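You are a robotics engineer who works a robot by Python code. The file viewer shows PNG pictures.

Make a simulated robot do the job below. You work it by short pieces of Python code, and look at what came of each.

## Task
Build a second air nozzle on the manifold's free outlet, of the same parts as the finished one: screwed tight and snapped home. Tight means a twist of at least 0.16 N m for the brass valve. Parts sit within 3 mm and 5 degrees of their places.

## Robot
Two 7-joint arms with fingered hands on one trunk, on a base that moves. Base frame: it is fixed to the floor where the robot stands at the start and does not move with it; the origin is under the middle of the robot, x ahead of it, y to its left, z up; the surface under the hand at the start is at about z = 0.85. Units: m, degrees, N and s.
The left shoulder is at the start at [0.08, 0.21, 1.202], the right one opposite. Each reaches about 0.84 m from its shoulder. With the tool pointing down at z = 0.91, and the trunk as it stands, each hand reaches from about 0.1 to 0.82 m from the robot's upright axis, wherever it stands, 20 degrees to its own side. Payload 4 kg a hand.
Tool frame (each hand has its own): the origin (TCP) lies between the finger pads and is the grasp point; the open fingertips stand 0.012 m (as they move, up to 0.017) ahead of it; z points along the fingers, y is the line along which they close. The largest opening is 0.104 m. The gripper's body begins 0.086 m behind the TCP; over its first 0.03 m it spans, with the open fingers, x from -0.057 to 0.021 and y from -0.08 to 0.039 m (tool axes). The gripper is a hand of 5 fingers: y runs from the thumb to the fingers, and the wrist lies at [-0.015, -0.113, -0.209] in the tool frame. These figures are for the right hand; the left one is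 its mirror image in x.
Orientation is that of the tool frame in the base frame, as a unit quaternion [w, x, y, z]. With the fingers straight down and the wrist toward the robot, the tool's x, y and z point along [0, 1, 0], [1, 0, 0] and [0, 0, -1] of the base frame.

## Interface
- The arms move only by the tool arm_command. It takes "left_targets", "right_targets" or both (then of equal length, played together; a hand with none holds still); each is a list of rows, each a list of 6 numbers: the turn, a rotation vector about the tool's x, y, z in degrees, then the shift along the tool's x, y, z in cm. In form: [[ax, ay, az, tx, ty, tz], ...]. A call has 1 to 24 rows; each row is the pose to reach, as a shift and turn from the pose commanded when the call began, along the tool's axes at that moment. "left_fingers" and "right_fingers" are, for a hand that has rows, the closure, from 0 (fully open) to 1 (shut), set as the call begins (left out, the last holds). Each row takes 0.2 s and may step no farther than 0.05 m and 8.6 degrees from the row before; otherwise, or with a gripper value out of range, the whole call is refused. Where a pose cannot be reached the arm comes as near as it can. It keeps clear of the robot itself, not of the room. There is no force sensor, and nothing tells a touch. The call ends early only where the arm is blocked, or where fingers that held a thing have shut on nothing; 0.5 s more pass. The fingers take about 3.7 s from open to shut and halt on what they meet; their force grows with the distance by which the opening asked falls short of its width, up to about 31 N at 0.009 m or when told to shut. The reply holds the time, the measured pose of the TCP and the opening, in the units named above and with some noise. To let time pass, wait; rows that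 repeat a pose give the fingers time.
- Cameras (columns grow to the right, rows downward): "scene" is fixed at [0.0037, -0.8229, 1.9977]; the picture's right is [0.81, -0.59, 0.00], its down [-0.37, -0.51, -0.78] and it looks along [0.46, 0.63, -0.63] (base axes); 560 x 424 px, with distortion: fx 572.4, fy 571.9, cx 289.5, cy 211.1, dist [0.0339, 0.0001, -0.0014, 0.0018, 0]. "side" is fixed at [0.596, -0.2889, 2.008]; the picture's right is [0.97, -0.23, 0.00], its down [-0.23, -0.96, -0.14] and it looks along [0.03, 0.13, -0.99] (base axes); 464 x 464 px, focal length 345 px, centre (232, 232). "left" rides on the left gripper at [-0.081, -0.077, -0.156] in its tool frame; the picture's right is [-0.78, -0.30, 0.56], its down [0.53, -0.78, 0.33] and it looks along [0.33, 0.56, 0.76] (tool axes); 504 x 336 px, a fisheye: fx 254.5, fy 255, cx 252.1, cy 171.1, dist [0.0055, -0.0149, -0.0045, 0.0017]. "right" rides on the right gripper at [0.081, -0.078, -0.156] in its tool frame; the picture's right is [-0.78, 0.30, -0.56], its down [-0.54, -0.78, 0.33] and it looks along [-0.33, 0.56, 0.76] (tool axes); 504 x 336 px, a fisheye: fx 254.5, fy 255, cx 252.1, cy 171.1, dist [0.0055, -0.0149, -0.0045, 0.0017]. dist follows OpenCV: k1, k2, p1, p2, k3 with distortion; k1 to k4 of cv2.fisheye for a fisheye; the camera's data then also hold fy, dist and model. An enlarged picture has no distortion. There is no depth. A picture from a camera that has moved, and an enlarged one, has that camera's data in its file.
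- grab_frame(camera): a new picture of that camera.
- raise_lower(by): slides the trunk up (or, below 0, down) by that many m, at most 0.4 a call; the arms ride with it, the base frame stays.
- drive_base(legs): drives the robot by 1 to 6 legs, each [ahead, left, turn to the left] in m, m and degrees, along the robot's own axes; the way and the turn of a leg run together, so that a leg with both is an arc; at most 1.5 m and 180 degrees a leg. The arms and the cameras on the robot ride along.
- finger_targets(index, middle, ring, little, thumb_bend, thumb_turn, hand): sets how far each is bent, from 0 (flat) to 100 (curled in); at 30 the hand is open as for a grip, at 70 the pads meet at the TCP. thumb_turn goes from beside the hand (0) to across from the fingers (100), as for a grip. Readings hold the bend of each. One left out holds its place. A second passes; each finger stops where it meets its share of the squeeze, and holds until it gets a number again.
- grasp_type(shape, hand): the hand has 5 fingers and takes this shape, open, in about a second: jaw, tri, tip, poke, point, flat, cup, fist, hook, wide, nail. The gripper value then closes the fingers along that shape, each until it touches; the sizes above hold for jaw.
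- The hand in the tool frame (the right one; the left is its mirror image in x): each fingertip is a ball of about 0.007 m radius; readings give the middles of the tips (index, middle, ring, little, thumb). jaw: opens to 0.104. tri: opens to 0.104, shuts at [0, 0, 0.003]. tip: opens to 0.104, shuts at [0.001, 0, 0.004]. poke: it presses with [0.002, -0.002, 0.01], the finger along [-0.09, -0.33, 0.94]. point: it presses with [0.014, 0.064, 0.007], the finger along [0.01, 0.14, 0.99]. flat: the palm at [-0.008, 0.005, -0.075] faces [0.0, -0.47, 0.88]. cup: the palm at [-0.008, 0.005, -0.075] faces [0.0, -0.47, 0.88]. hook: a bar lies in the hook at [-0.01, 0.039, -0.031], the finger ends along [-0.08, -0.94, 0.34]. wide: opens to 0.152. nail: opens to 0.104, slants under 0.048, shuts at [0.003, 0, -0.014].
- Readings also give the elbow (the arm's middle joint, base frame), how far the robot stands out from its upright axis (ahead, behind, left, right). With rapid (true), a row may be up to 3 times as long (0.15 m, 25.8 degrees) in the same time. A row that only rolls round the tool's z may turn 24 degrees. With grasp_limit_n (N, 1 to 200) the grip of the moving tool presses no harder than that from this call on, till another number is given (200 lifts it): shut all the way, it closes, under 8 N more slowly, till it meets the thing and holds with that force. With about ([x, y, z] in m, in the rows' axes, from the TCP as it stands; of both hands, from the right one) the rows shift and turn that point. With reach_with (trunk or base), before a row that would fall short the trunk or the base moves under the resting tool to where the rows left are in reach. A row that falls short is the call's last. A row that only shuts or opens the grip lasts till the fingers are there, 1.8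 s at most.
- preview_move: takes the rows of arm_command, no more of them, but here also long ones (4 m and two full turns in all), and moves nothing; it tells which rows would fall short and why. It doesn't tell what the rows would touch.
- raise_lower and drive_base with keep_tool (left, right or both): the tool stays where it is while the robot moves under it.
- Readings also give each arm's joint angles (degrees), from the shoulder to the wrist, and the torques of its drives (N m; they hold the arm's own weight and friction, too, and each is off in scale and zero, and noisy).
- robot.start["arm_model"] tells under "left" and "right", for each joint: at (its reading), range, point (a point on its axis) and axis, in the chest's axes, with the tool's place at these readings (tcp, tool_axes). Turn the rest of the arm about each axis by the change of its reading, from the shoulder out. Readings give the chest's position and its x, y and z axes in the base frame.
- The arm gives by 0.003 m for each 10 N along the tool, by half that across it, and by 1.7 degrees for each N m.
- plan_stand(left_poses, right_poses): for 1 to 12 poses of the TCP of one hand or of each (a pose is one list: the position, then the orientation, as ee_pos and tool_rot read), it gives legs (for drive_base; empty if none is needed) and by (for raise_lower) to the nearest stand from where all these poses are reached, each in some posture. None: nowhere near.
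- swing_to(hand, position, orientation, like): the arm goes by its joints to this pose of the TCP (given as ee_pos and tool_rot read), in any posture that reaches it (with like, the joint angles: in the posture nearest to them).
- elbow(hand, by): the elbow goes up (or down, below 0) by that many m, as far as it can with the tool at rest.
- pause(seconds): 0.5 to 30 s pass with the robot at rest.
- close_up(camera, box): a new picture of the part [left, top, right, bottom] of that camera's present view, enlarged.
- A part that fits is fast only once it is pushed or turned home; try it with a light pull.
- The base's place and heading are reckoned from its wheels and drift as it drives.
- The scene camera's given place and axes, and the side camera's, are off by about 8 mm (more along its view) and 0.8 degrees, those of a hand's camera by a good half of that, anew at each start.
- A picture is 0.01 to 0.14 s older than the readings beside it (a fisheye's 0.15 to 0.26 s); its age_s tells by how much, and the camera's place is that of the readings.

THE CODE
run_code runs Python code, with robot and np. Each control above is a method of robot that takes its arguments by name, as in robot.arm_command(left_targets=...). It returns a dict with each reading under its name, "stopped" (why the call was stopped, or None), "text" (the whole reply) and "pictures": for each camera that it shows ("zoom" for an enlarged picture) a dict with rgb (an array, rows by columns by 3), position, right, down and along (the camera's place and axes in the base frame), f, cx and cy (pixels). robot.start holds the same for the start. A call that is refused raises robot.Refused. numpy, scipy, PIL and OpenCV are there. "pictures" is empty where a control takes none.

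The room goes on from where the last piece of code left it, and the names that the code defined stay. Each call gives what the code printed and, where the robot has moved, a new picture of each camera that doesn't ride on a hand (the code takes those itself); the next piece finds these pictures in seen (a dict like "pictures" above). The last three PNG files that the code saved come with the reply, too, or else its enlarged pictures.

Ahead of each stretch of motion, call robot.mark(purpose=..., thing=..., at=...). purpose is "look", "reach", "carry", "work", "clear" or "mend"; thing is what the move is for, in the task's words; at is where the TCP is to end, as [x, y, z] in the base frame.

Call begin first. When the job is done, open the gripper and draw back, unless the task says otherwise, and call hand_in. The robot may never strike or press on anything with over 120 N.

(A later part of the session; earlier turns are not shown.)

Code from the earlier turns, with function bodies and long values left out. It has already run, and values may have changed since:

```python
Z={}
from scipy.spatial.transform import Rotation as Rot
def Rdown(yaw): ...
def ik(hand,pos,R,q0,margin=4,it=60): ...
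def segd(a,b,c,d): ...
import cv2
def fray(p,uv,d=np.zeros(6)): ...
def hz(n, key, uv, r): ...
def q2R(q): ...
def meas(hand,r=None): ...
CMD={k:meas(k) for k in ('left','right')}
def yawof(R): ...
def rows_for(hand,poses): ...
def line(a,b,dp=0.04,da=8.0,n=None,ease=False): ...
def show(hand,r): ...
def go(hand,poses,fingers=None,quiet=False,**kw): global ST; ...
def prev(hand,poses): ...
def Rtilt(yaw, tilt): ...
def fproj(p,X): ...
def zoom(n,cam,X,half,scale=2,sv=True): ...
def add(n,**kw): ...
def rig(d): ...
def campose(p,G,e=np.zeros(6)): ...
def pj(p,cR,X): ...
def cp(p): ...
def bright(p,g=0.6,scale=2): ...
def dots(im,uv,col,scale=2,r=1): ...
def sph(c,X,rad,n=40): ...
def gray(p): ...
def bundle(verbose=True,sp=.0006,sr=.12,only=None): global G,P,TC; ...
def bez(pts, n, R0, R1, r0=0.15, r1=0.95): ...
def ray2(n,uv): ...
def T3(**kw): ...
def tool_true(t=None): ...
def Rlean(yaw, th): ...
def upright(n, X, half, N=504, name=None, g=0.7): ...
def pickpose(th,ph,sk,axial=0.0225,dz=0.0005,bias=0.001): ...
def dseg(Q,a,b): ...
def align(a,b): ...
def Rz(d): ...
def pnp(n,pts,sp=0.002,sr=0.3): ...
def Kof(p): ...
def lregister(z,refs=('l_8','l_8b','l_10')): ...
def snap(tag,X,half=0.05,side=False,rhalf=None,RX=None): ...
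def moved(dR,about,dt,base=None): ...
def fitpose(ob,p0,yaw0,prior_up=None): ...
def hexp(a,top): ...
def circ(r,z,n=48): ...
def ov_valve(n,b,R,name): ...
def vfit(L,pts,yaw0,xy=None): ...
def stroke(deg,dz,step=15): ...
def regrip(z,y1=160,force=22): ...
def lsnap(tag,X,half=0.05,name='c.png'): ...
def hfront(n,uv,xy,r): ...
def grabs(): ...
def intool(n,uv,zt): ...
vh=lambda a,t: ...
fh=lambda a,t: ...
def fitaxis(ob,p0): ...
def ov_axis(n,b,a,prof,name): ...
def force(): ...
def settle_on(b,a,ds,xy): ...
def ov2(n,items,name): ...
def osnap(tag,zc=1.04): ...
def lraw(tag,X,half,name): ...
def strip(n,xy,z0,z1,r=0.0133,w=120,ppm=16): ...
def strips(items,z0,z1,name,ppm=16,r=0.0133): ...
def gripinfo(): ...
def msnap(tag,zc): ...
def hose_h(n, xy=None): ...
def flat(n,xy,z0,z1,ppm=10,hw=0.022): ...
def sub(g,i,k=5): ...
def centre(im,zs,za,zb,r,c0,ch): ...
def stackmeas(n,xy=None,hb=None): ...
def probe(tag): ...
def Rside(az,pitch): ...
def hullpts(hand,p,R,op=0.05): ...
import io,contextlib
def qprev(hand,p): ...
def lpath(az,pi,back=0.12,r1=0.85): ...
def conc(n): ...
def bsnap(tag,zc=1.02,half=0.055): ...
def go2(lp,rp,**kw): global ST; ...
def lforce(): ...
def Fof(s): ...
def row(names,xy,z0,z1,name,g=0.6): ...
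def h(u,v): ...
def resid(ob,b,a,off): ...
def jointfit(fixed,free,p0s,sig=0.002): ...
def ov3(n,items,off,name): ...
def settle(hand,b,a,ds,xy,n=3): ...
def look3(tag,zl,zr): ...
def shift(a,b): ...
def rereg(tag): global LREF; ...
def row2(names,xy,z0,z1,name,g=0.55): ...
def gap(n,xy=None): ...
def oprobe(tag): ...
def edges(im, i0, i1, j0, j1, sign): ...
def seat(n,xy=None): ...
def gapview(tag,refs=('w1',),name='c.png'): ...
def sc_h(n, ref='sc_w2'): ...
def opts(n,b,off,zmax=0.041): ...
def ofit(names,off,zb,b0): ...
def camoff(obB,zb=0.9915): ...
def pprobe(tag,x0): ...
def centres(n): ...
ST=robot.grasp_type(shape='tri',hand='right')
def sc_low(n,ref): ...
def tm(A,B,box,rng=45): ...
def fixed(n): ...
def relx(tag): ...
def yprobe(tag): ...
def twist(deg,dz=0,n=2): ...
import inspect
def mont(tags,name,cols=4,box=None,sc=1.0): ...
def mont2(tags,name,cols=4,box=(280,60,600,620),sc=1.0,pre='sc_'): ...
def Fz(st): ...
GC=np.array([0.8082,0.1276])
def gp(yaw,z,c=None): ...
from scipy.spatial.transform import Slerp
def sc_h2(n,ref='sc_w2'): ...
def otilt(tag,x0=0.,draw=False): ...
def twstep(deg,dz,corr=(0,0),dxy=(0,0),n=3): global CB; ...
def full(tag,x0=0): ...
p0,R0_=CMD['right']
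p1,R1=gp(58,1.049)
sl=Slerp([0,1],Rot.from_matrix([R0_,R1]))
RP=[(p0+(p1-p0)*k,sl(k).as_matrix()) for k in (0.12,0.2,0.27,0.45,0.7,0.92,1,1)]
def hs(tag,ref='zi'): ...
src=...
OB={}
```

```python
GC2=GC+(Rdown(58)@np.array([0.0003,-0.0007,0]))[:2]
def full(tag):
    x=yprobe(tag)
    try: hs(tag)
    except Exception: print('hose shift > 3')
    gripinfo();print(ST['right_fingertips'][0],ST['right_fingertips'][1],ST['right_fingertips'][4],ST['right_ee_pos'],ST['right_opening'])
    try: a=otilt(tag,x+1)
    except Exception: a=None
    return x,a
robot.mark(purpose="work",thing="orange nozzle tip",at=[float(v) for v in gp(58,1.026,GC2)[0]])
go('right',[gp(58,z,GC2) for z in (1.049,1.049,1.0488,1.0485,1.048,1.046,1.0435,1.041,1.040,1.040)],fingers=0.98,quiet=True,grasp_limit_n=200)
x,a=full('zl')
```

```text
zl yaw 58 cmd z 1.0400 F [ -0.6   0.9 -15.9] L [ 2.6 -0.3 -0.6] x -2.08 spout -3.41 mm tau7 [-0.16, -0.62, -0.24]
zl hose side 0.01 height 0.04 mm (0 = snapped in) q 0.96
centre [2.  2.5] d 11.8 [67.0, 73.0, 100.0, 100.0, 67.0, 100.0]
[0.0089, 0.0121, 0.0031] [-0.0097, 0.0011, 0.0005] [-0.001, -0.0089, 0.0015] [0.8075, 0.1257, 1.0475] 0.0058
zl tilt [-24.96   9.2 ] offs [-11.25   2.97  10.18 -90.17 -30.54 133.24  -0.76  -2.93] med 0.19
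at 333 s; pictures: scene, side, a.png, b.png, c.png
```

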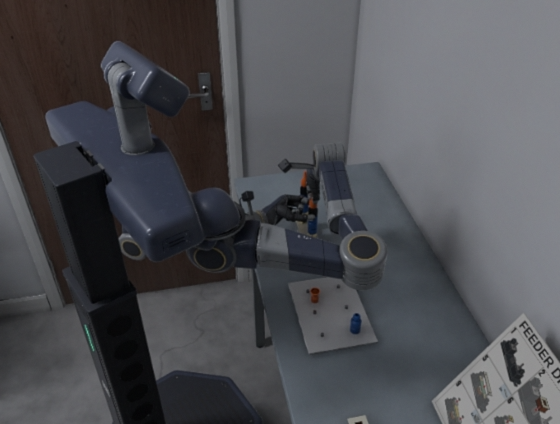

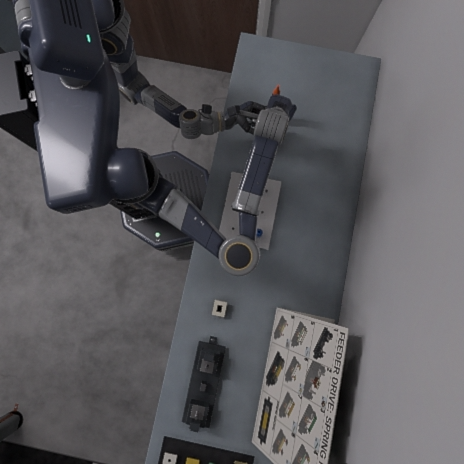

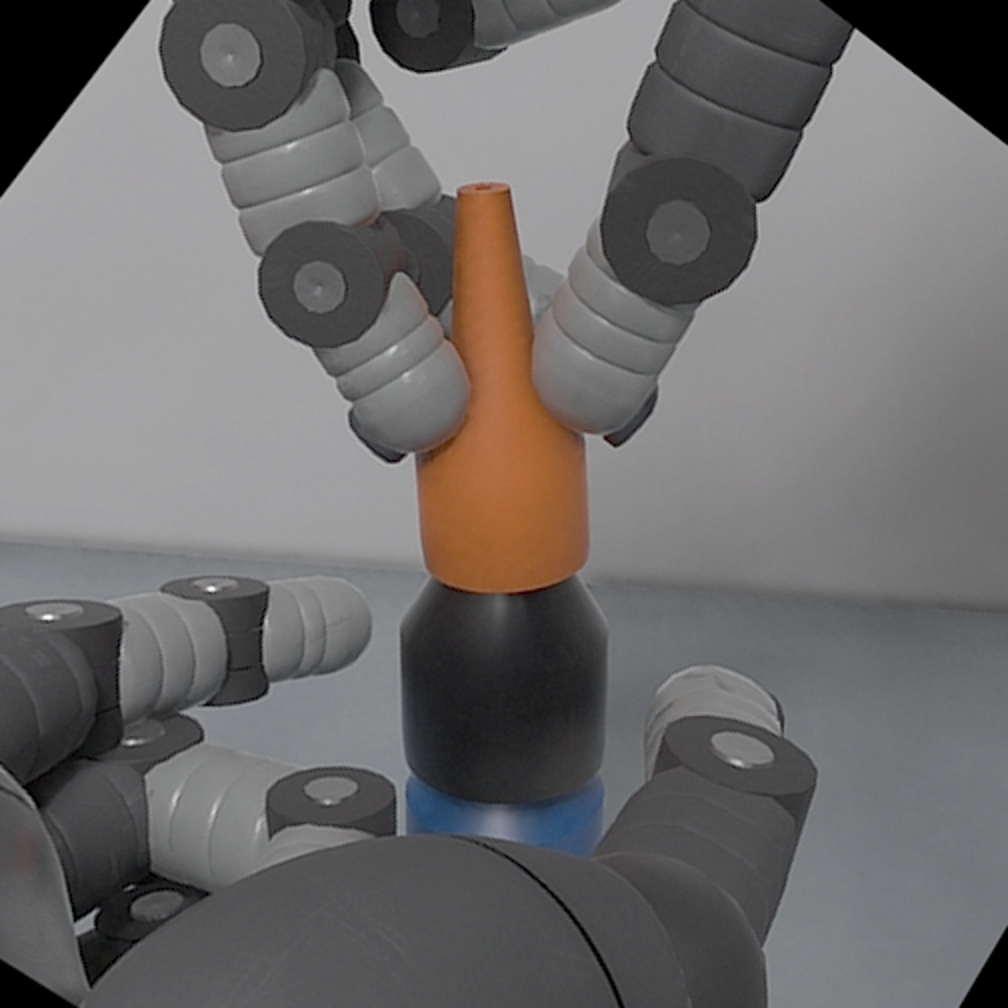

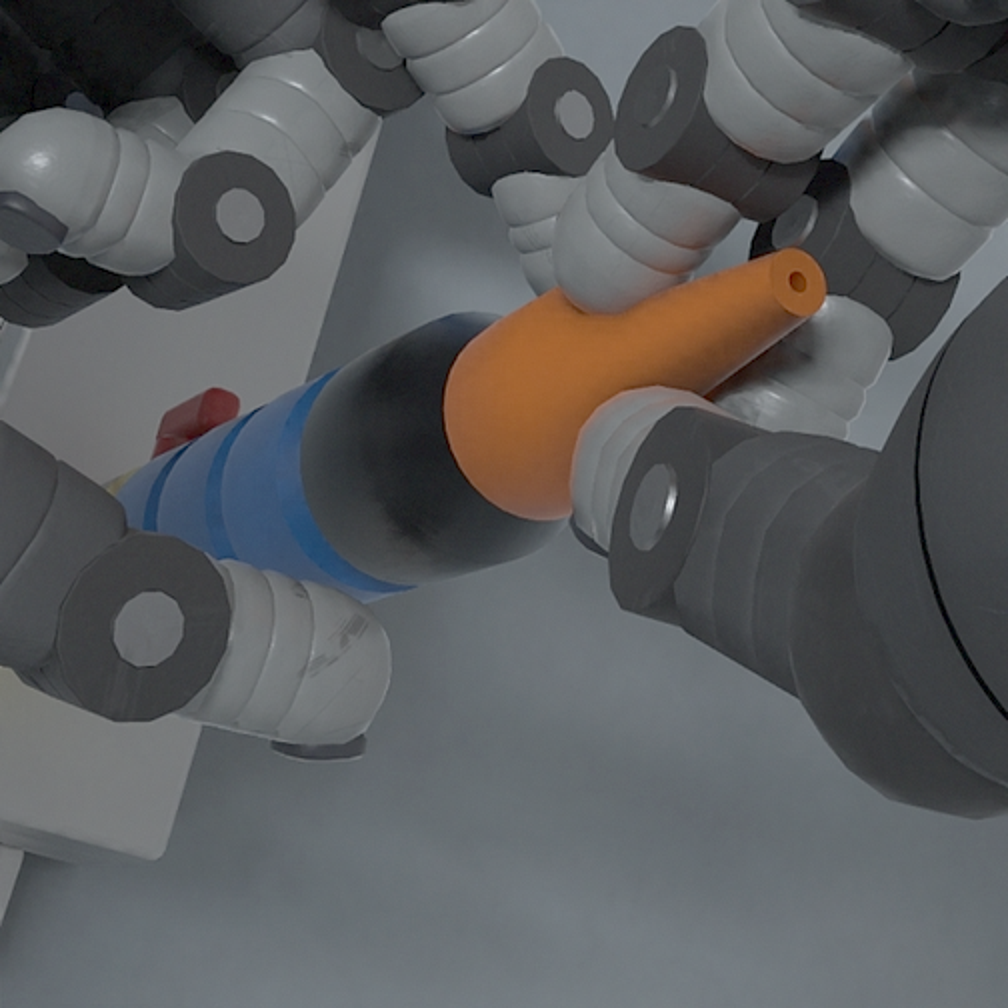

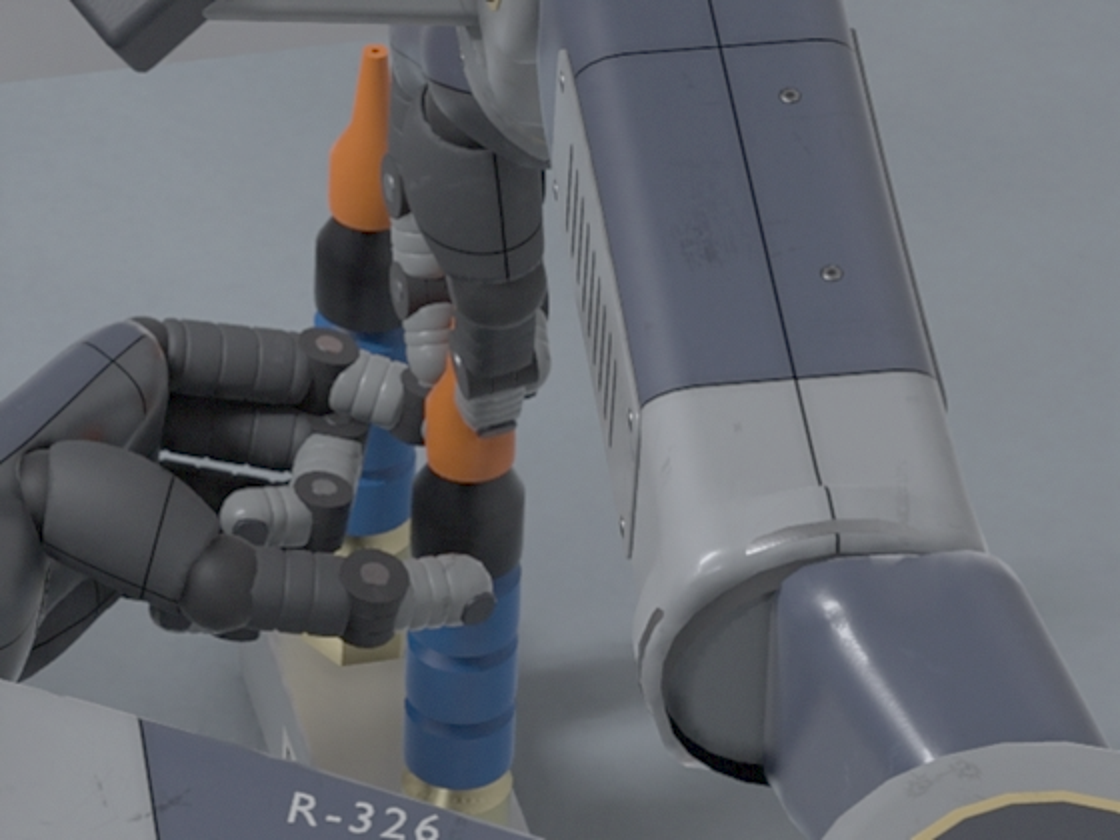

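```python
def shiftrows(d,n=3):
    p,R=CMD['right'];d=np.array(d)/1000
    return [(p+d*np.array([min(1,k*1.5),min(1,k*1.5),k]),R) for k in list(np.linspace(1/n,1,n))+[1]]
go('right',shiftrows((0,-1.5,-6)),quiet=True)
x,a=full('zm')
```

```text
zm yaw 58 cmd z 1.0340 F [ -2.4  -0.3 -25.4] L [ 1.5  0.2 -0.5] x -2.14 spout -3.14 mm tau7 [-0.05, -2.17, -0.33]
zm hose side -0.02 height -0.01 mm (0 = snapped in) q 0.96
centre [1.5 2. ] d 11.2 [66.0, 73.0, 99.0, 100.0, 67.0, 100.0]
[0.0095, 0.0099, 0.0043] [-0.0097, 0.0011, 0.0005] [-0.001, -0.0089, 0.0015] [0.8078, 0.1257, 1.0464] 0.0056
zm tilt [-33.19   0.04] offs [-10.11   8.38  10.67 -85.51 -24.61 134.61  -0.55  -3.  ] med 0.17
at 334 s; pictures: scene, side, a.png, b.png, c.png
```

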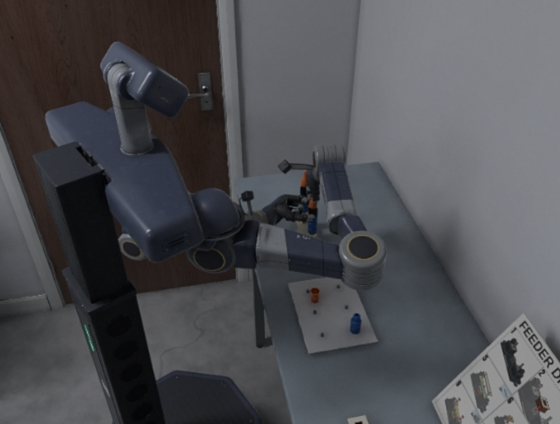

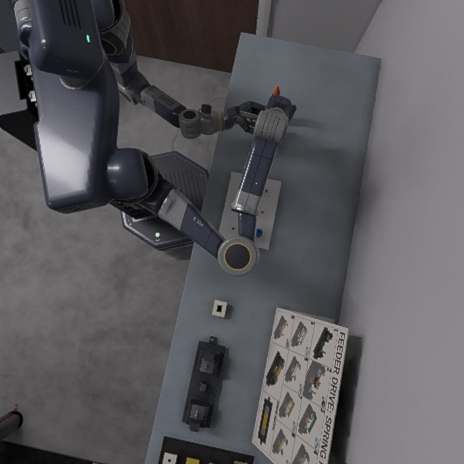

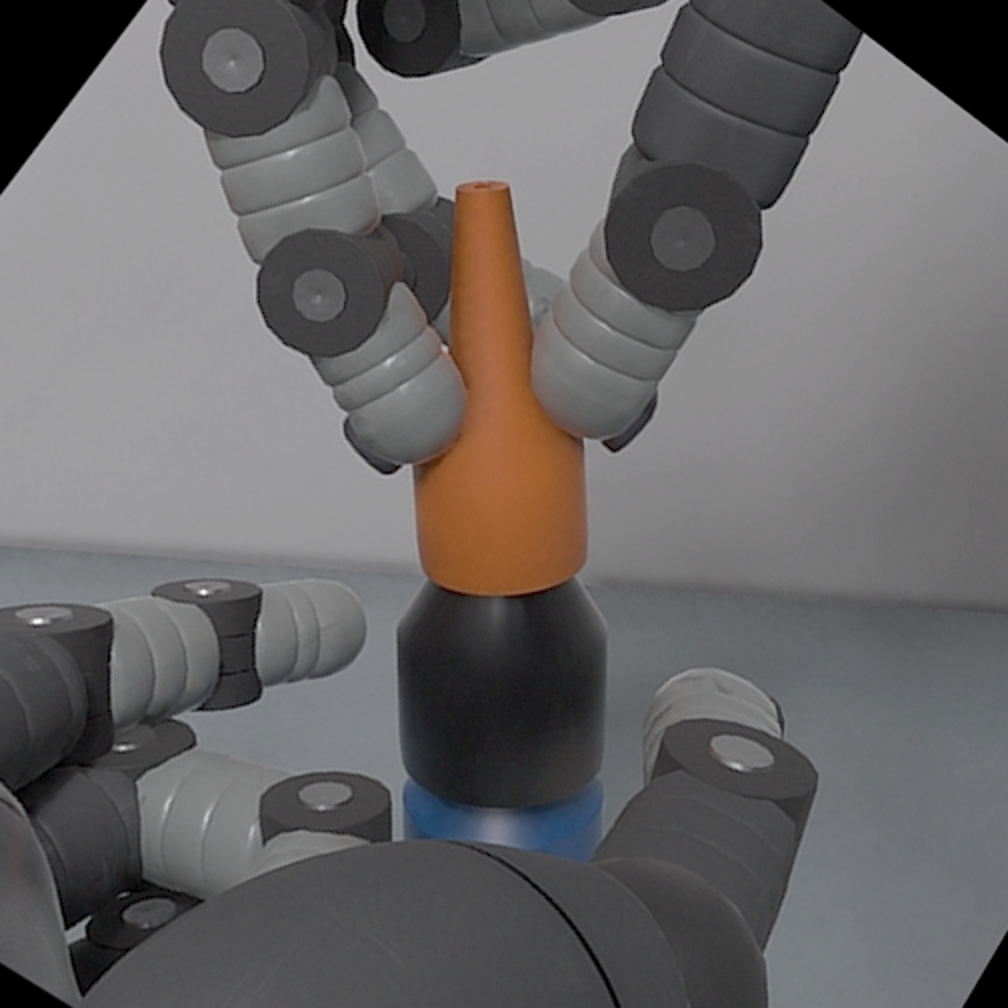

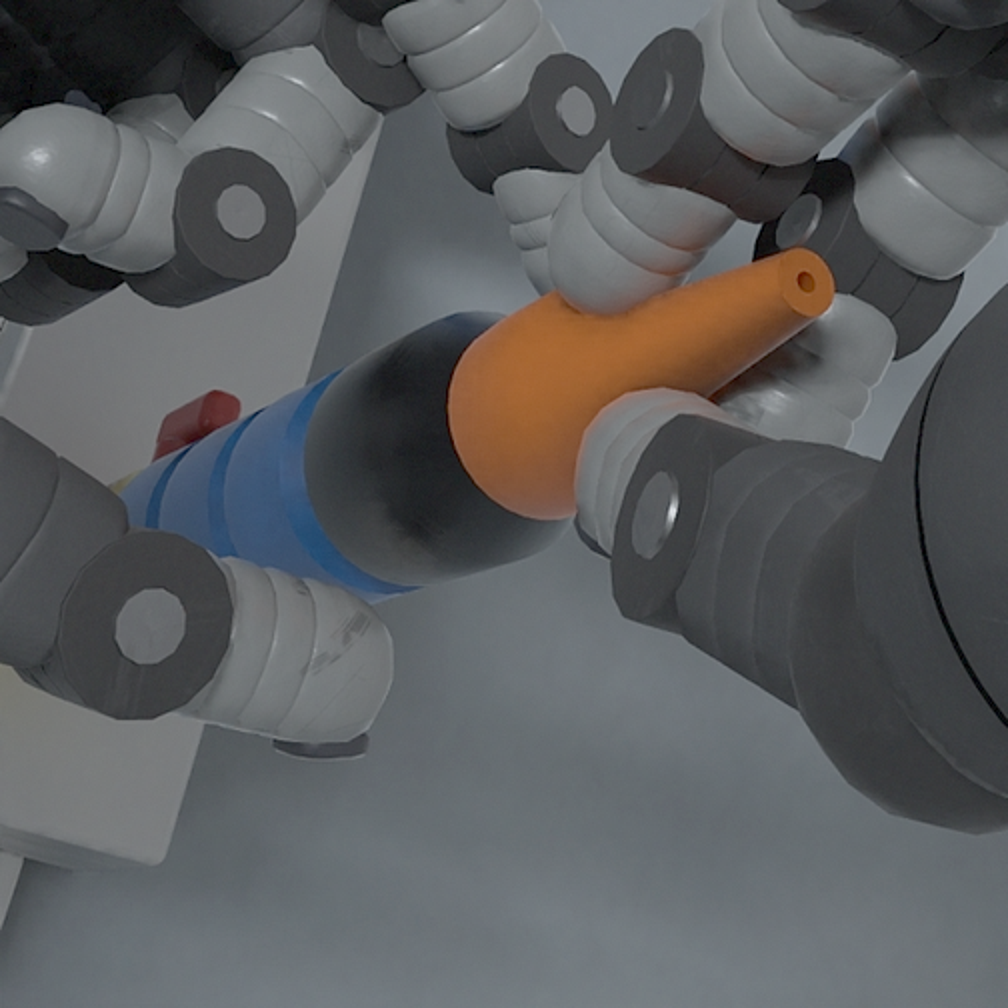

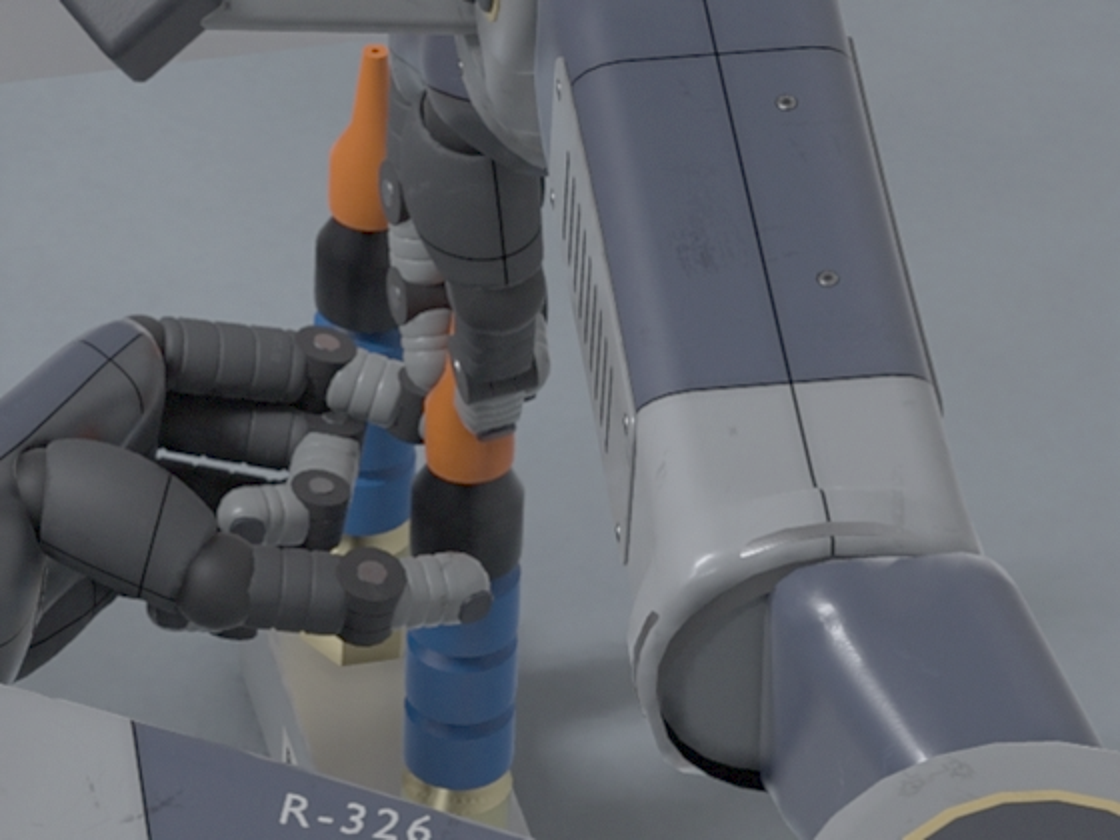

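```python
go('right',shiftrows((0.3,-2.0,-7)),quiet=True)
x,a=full('zn');print(CMD['right'][0])
```

```text
zn yaw 58 cmd z 1.0270 F [ -2.4  -0.8 -37.3] L [ 0.8  0.5 -0.7] x -2.58 spout -3.15 mm tau7 [-0.26, -3.71, -0.47]
zn hose side -0.01 height -0.02 mm (0 = snapped in) q 0.95
centre [1.9 2.4] d 11.6 [66.0, 73.0, 98.0, 99.0, 67.0, 100.0]
[0.0103, 0.0104, 0.0037] [-0.0097, 0.0011, 0.0005] [-0.001, -0.0089, 0.0015] [0.8077, 0.1252, 1.0468] 0.0063
zn tilt [-25.03   9.12] offs [-12.81   3.61   8.78 -91.22 -32.27 130.8   -0.75  -2.92] med 0.19
[0.807  0.1227 1.027 ]
at 336 s; pictures: scene, side, a.png, b.png, c.png
```

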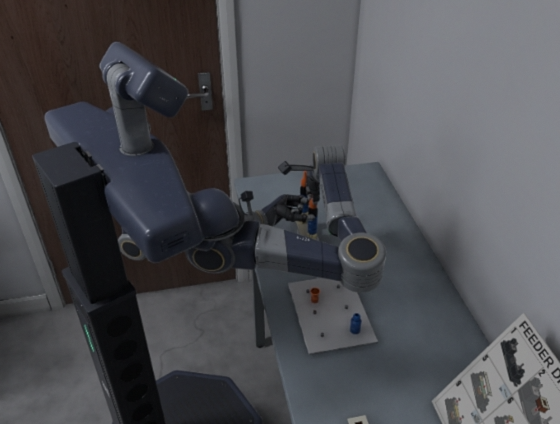

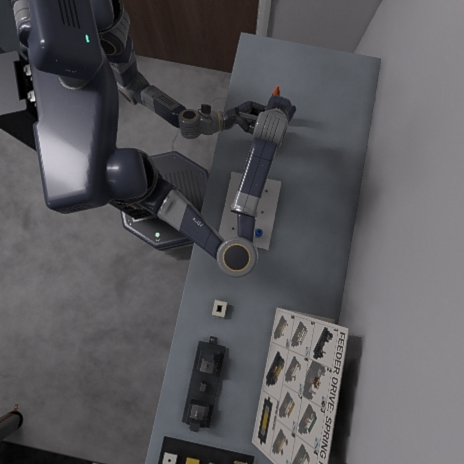

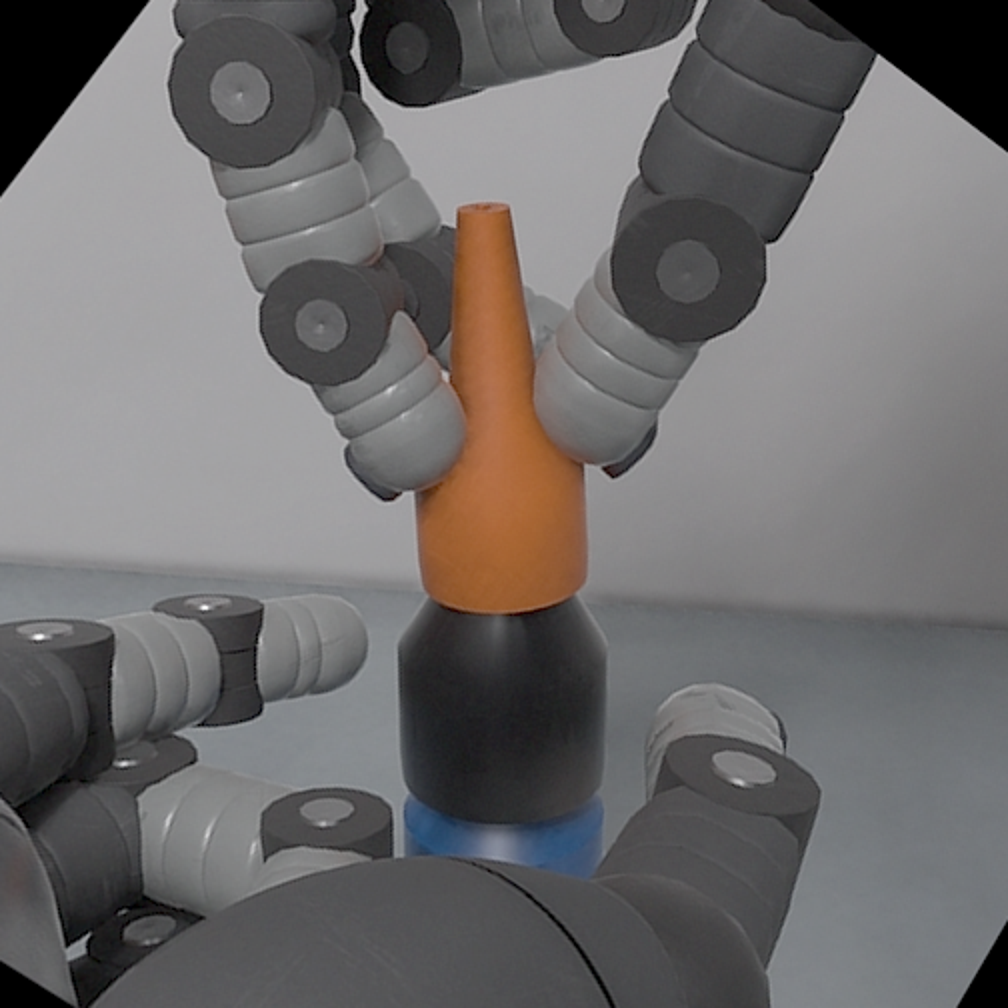

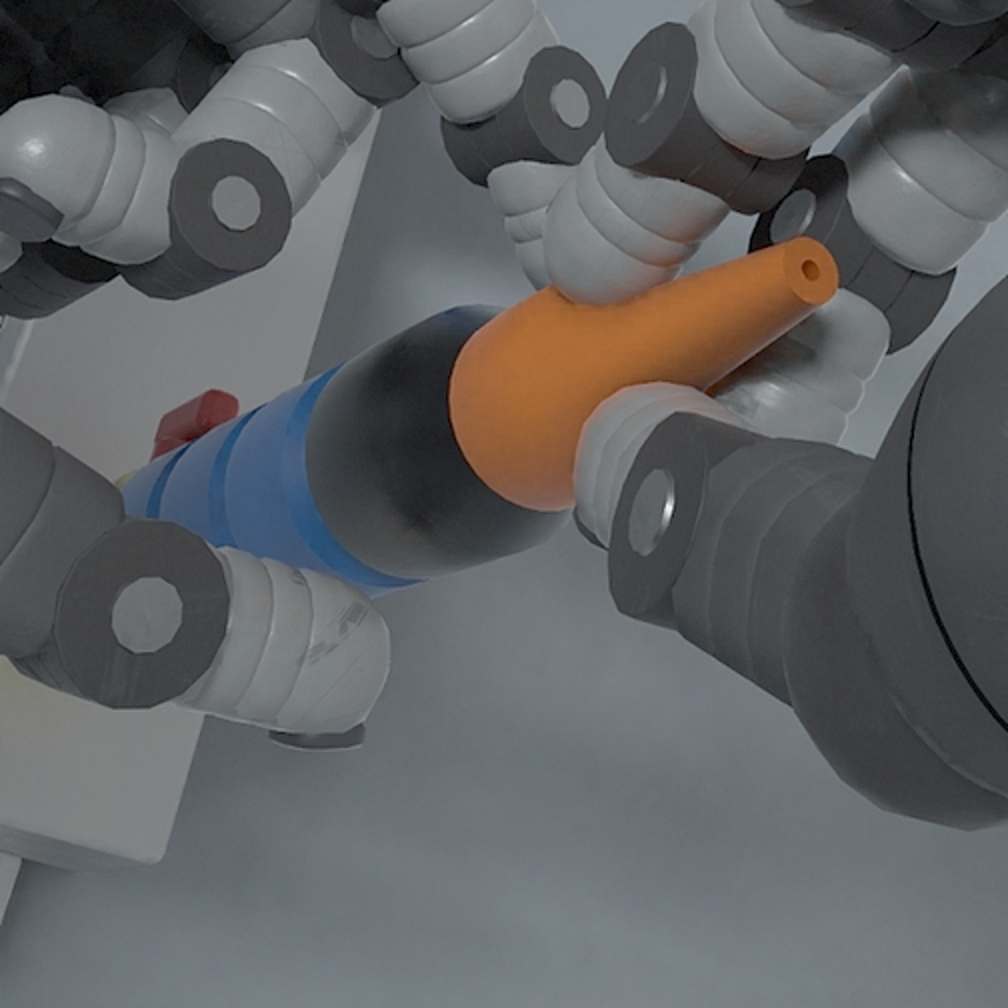

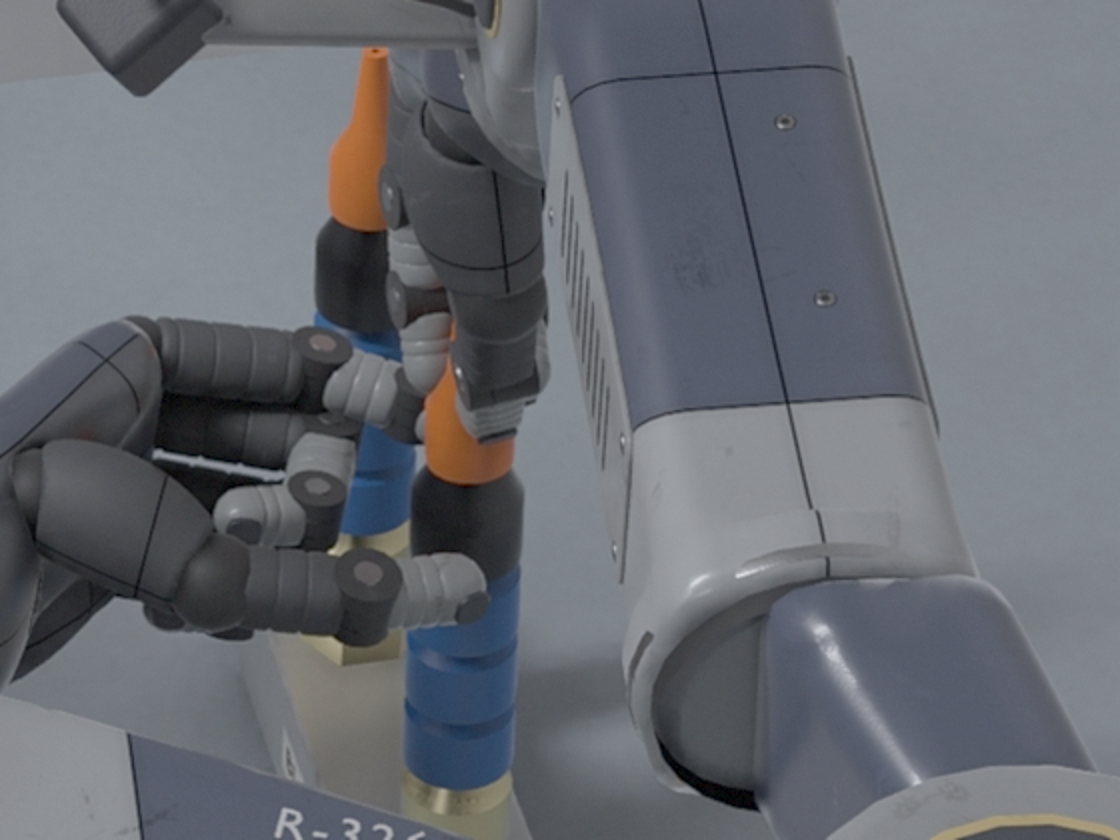

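```python
p0,R0_=CMD['right'];p1=np.array([0.8072,0.1250,1.047])
robot.mark(purpose="work",thing="air nozzle",at=[0.8072,0.125,1.052])
go('right',[(p0+(p1-p0)*k,R0_) for k in (0.2,0.45,0.7,0.9,1,1)],quiet=True)
x,a=full('zo')
```

```text
zo yaw 58 cmd z 1.0470 F [-2.4 -0.9 -1.7] L [-0.2  0.9 -0.3] x -2.01 spout -3.13 mm tau7 [0.05, 0.52, -0.08]
zo hose side -0.03 height -0.04 mm (0 = snapped in) q 0.97
centre [1.6 3.4] d 11.8 [65.0, 72.0, 98.0, 99.0, 68.0, 100.0]
[0.0104, 0.0112, 0.0046] [-0.0101, 0.002, 0.001] [-0.0002, -0.0082, 0.0017] [0.8073, 0.1238, 1.049] 0.0045
zo tilt [-0.76  3.31] offs [ 0.88  0.42  0.63 -0.86  1.42  1.2  -0.18 -0.07] med 0.56
at 337 s; pictures: scene, side, a.png, b.png, c.png
```

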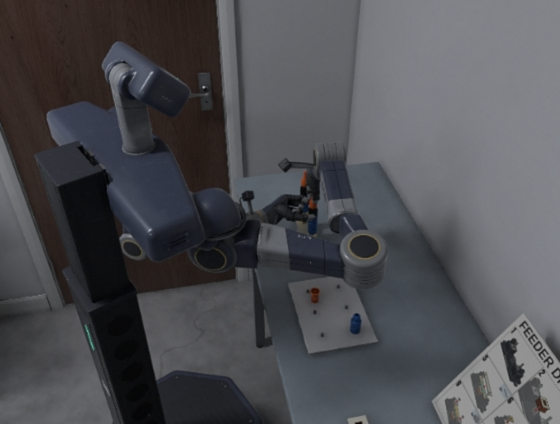

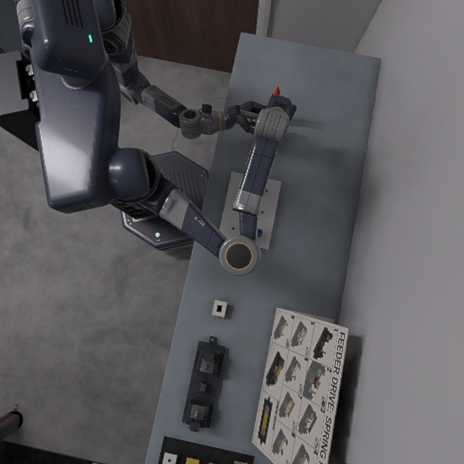

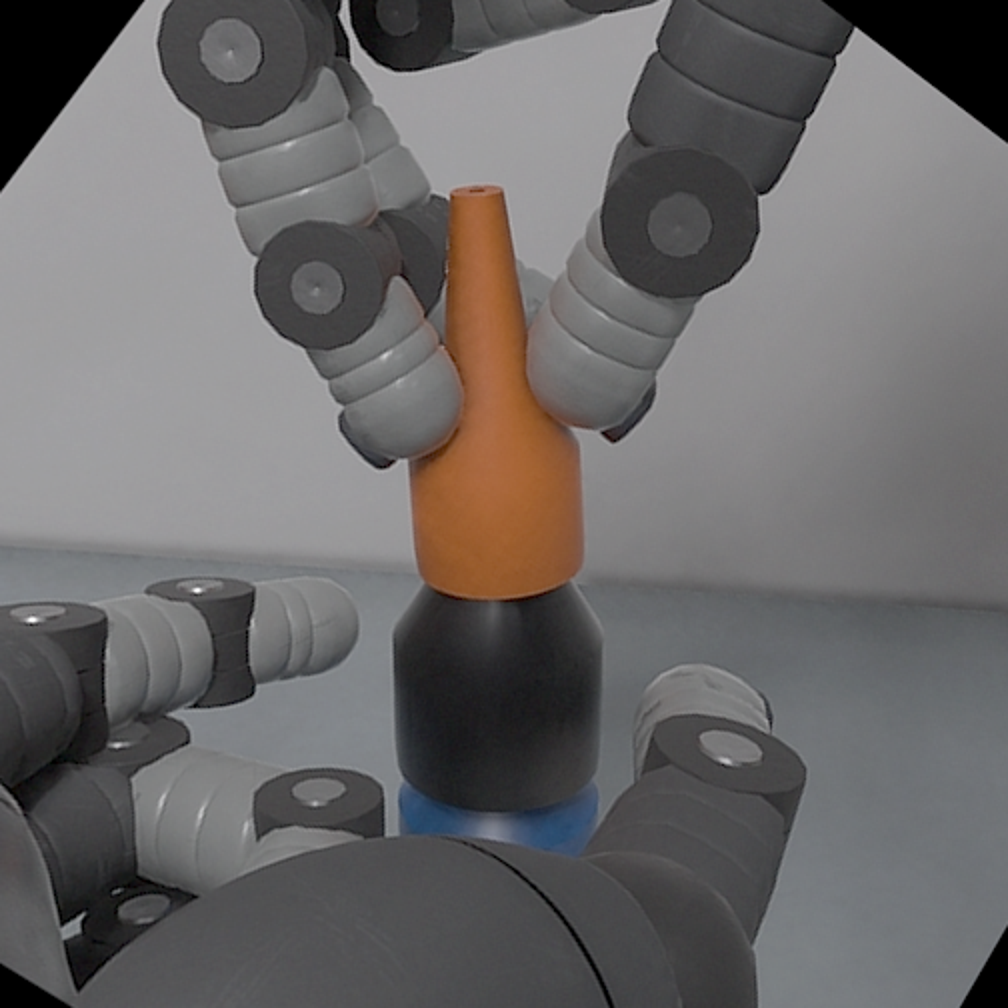

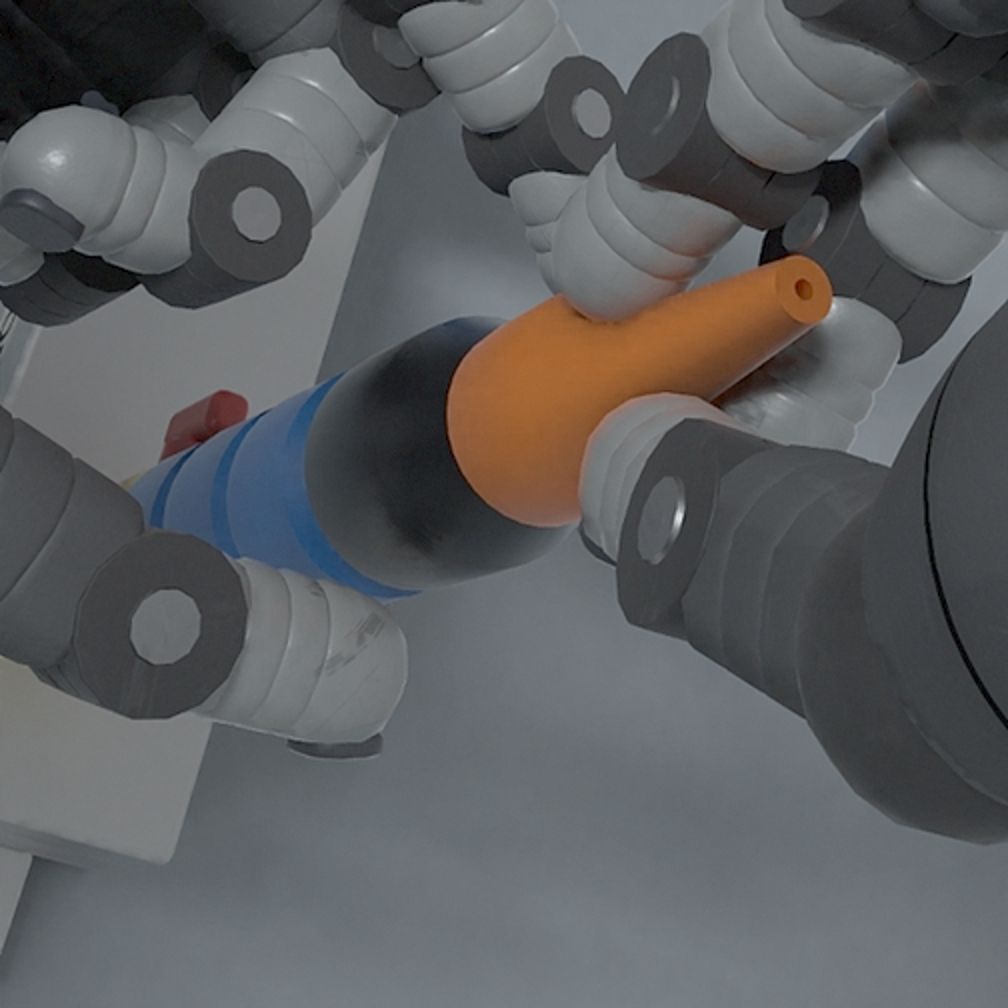

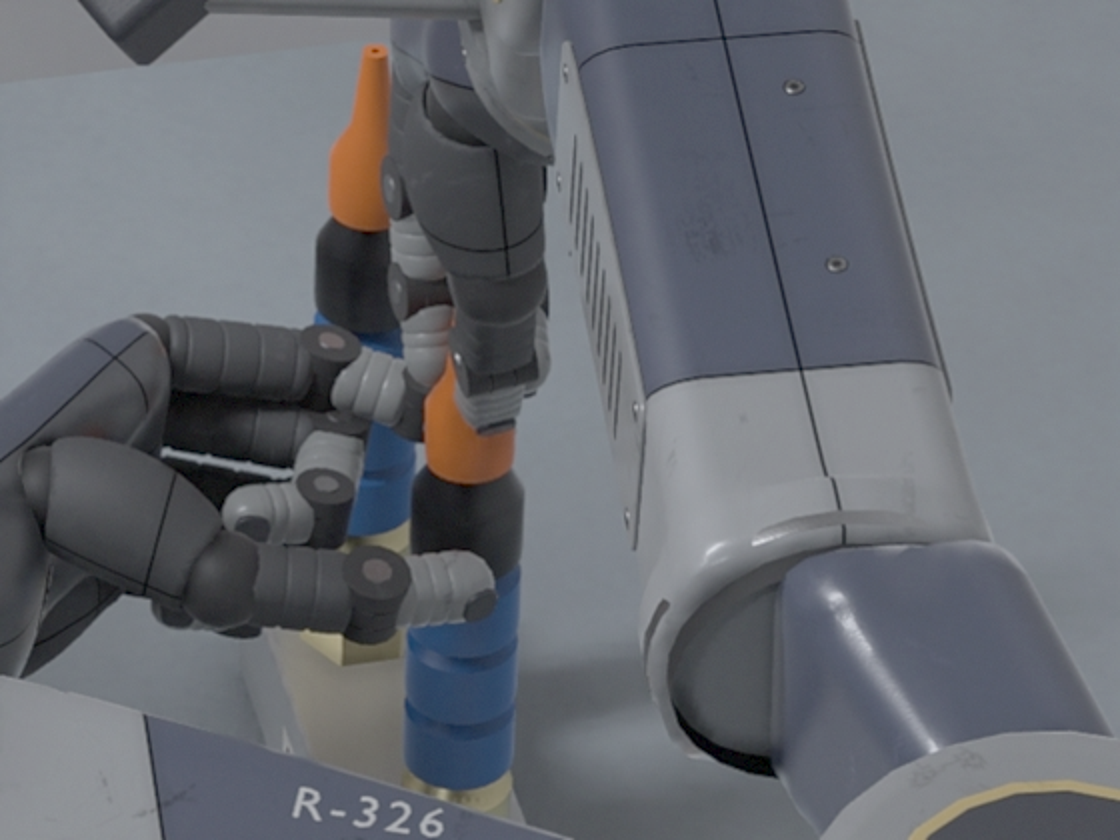

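```python
go('right',shiftrows((0.3,0,3.8)),quiet=True)
x,a=full('zp')
with contextlib.redirect_stdout(io.StringIO()): hh=hs('zp')
if abs(hh)<0.3:
    go('right',shiftrows((0,0,2.0),2),quiet=True)
    x,a=full('zq')
```

```text
zp yaw 58 cmd z 1.0508 F [-1.3 -1.2  4.2] L [ 1.2  0.3 -0.7] x -1.57 spout -2.27 mm tau7 [-0.1, 1.23, -0.08]
zp hose side 0.03 height -0.03 mm (0 = snapped in) q 0.97
centre [1.6 3.4] d 11.7 [66.0, 72.0, 100.0, 100.0, 68.0, 100.0]
[0.0104, 0.0112, 0.0046] [-0.0101, 0.0028, 0.0014] [-0.0002, -0.0082, 0.0017] [0.807, 0.1254, 1.049] 0.0031
zp tilt [-22.34  13.37] offs [-33.52   6.06  13.62 -89.54 -32.94 137.36  -1.38  -2.9 ] med 0.22
zq yaw 58 cmd z 1.0528 F [-1.4 -1.7  3.2] L [ 1.1  0.4 -0.5] x -1.40 spout -1.80 mm tau7 [-0.16, 1.03, -0.09]
zq hose side 0.04 height -0.03 mm (0 = snapped in) q 0.97
centre [2.4 2.3] d 11.2 [66.0, 71.0, 97.0, 98.0, 68.0, 100.0]
[0.0094, 0.0111, 0.0051] [-0.0085, 0.0048, 0.0031] [0.0001, -0.0087, 0.0027] [0.808, 0.1252, 1.0511] 0.0026
zq tilt [2.09 1.77] offs [ 1.05 -0.34 -0.17  2.73  1.56 -6.45 -0.16 -0.01] med 0.64
at 340 s; pictures: scene, side, a.png, b.png, c.png
```

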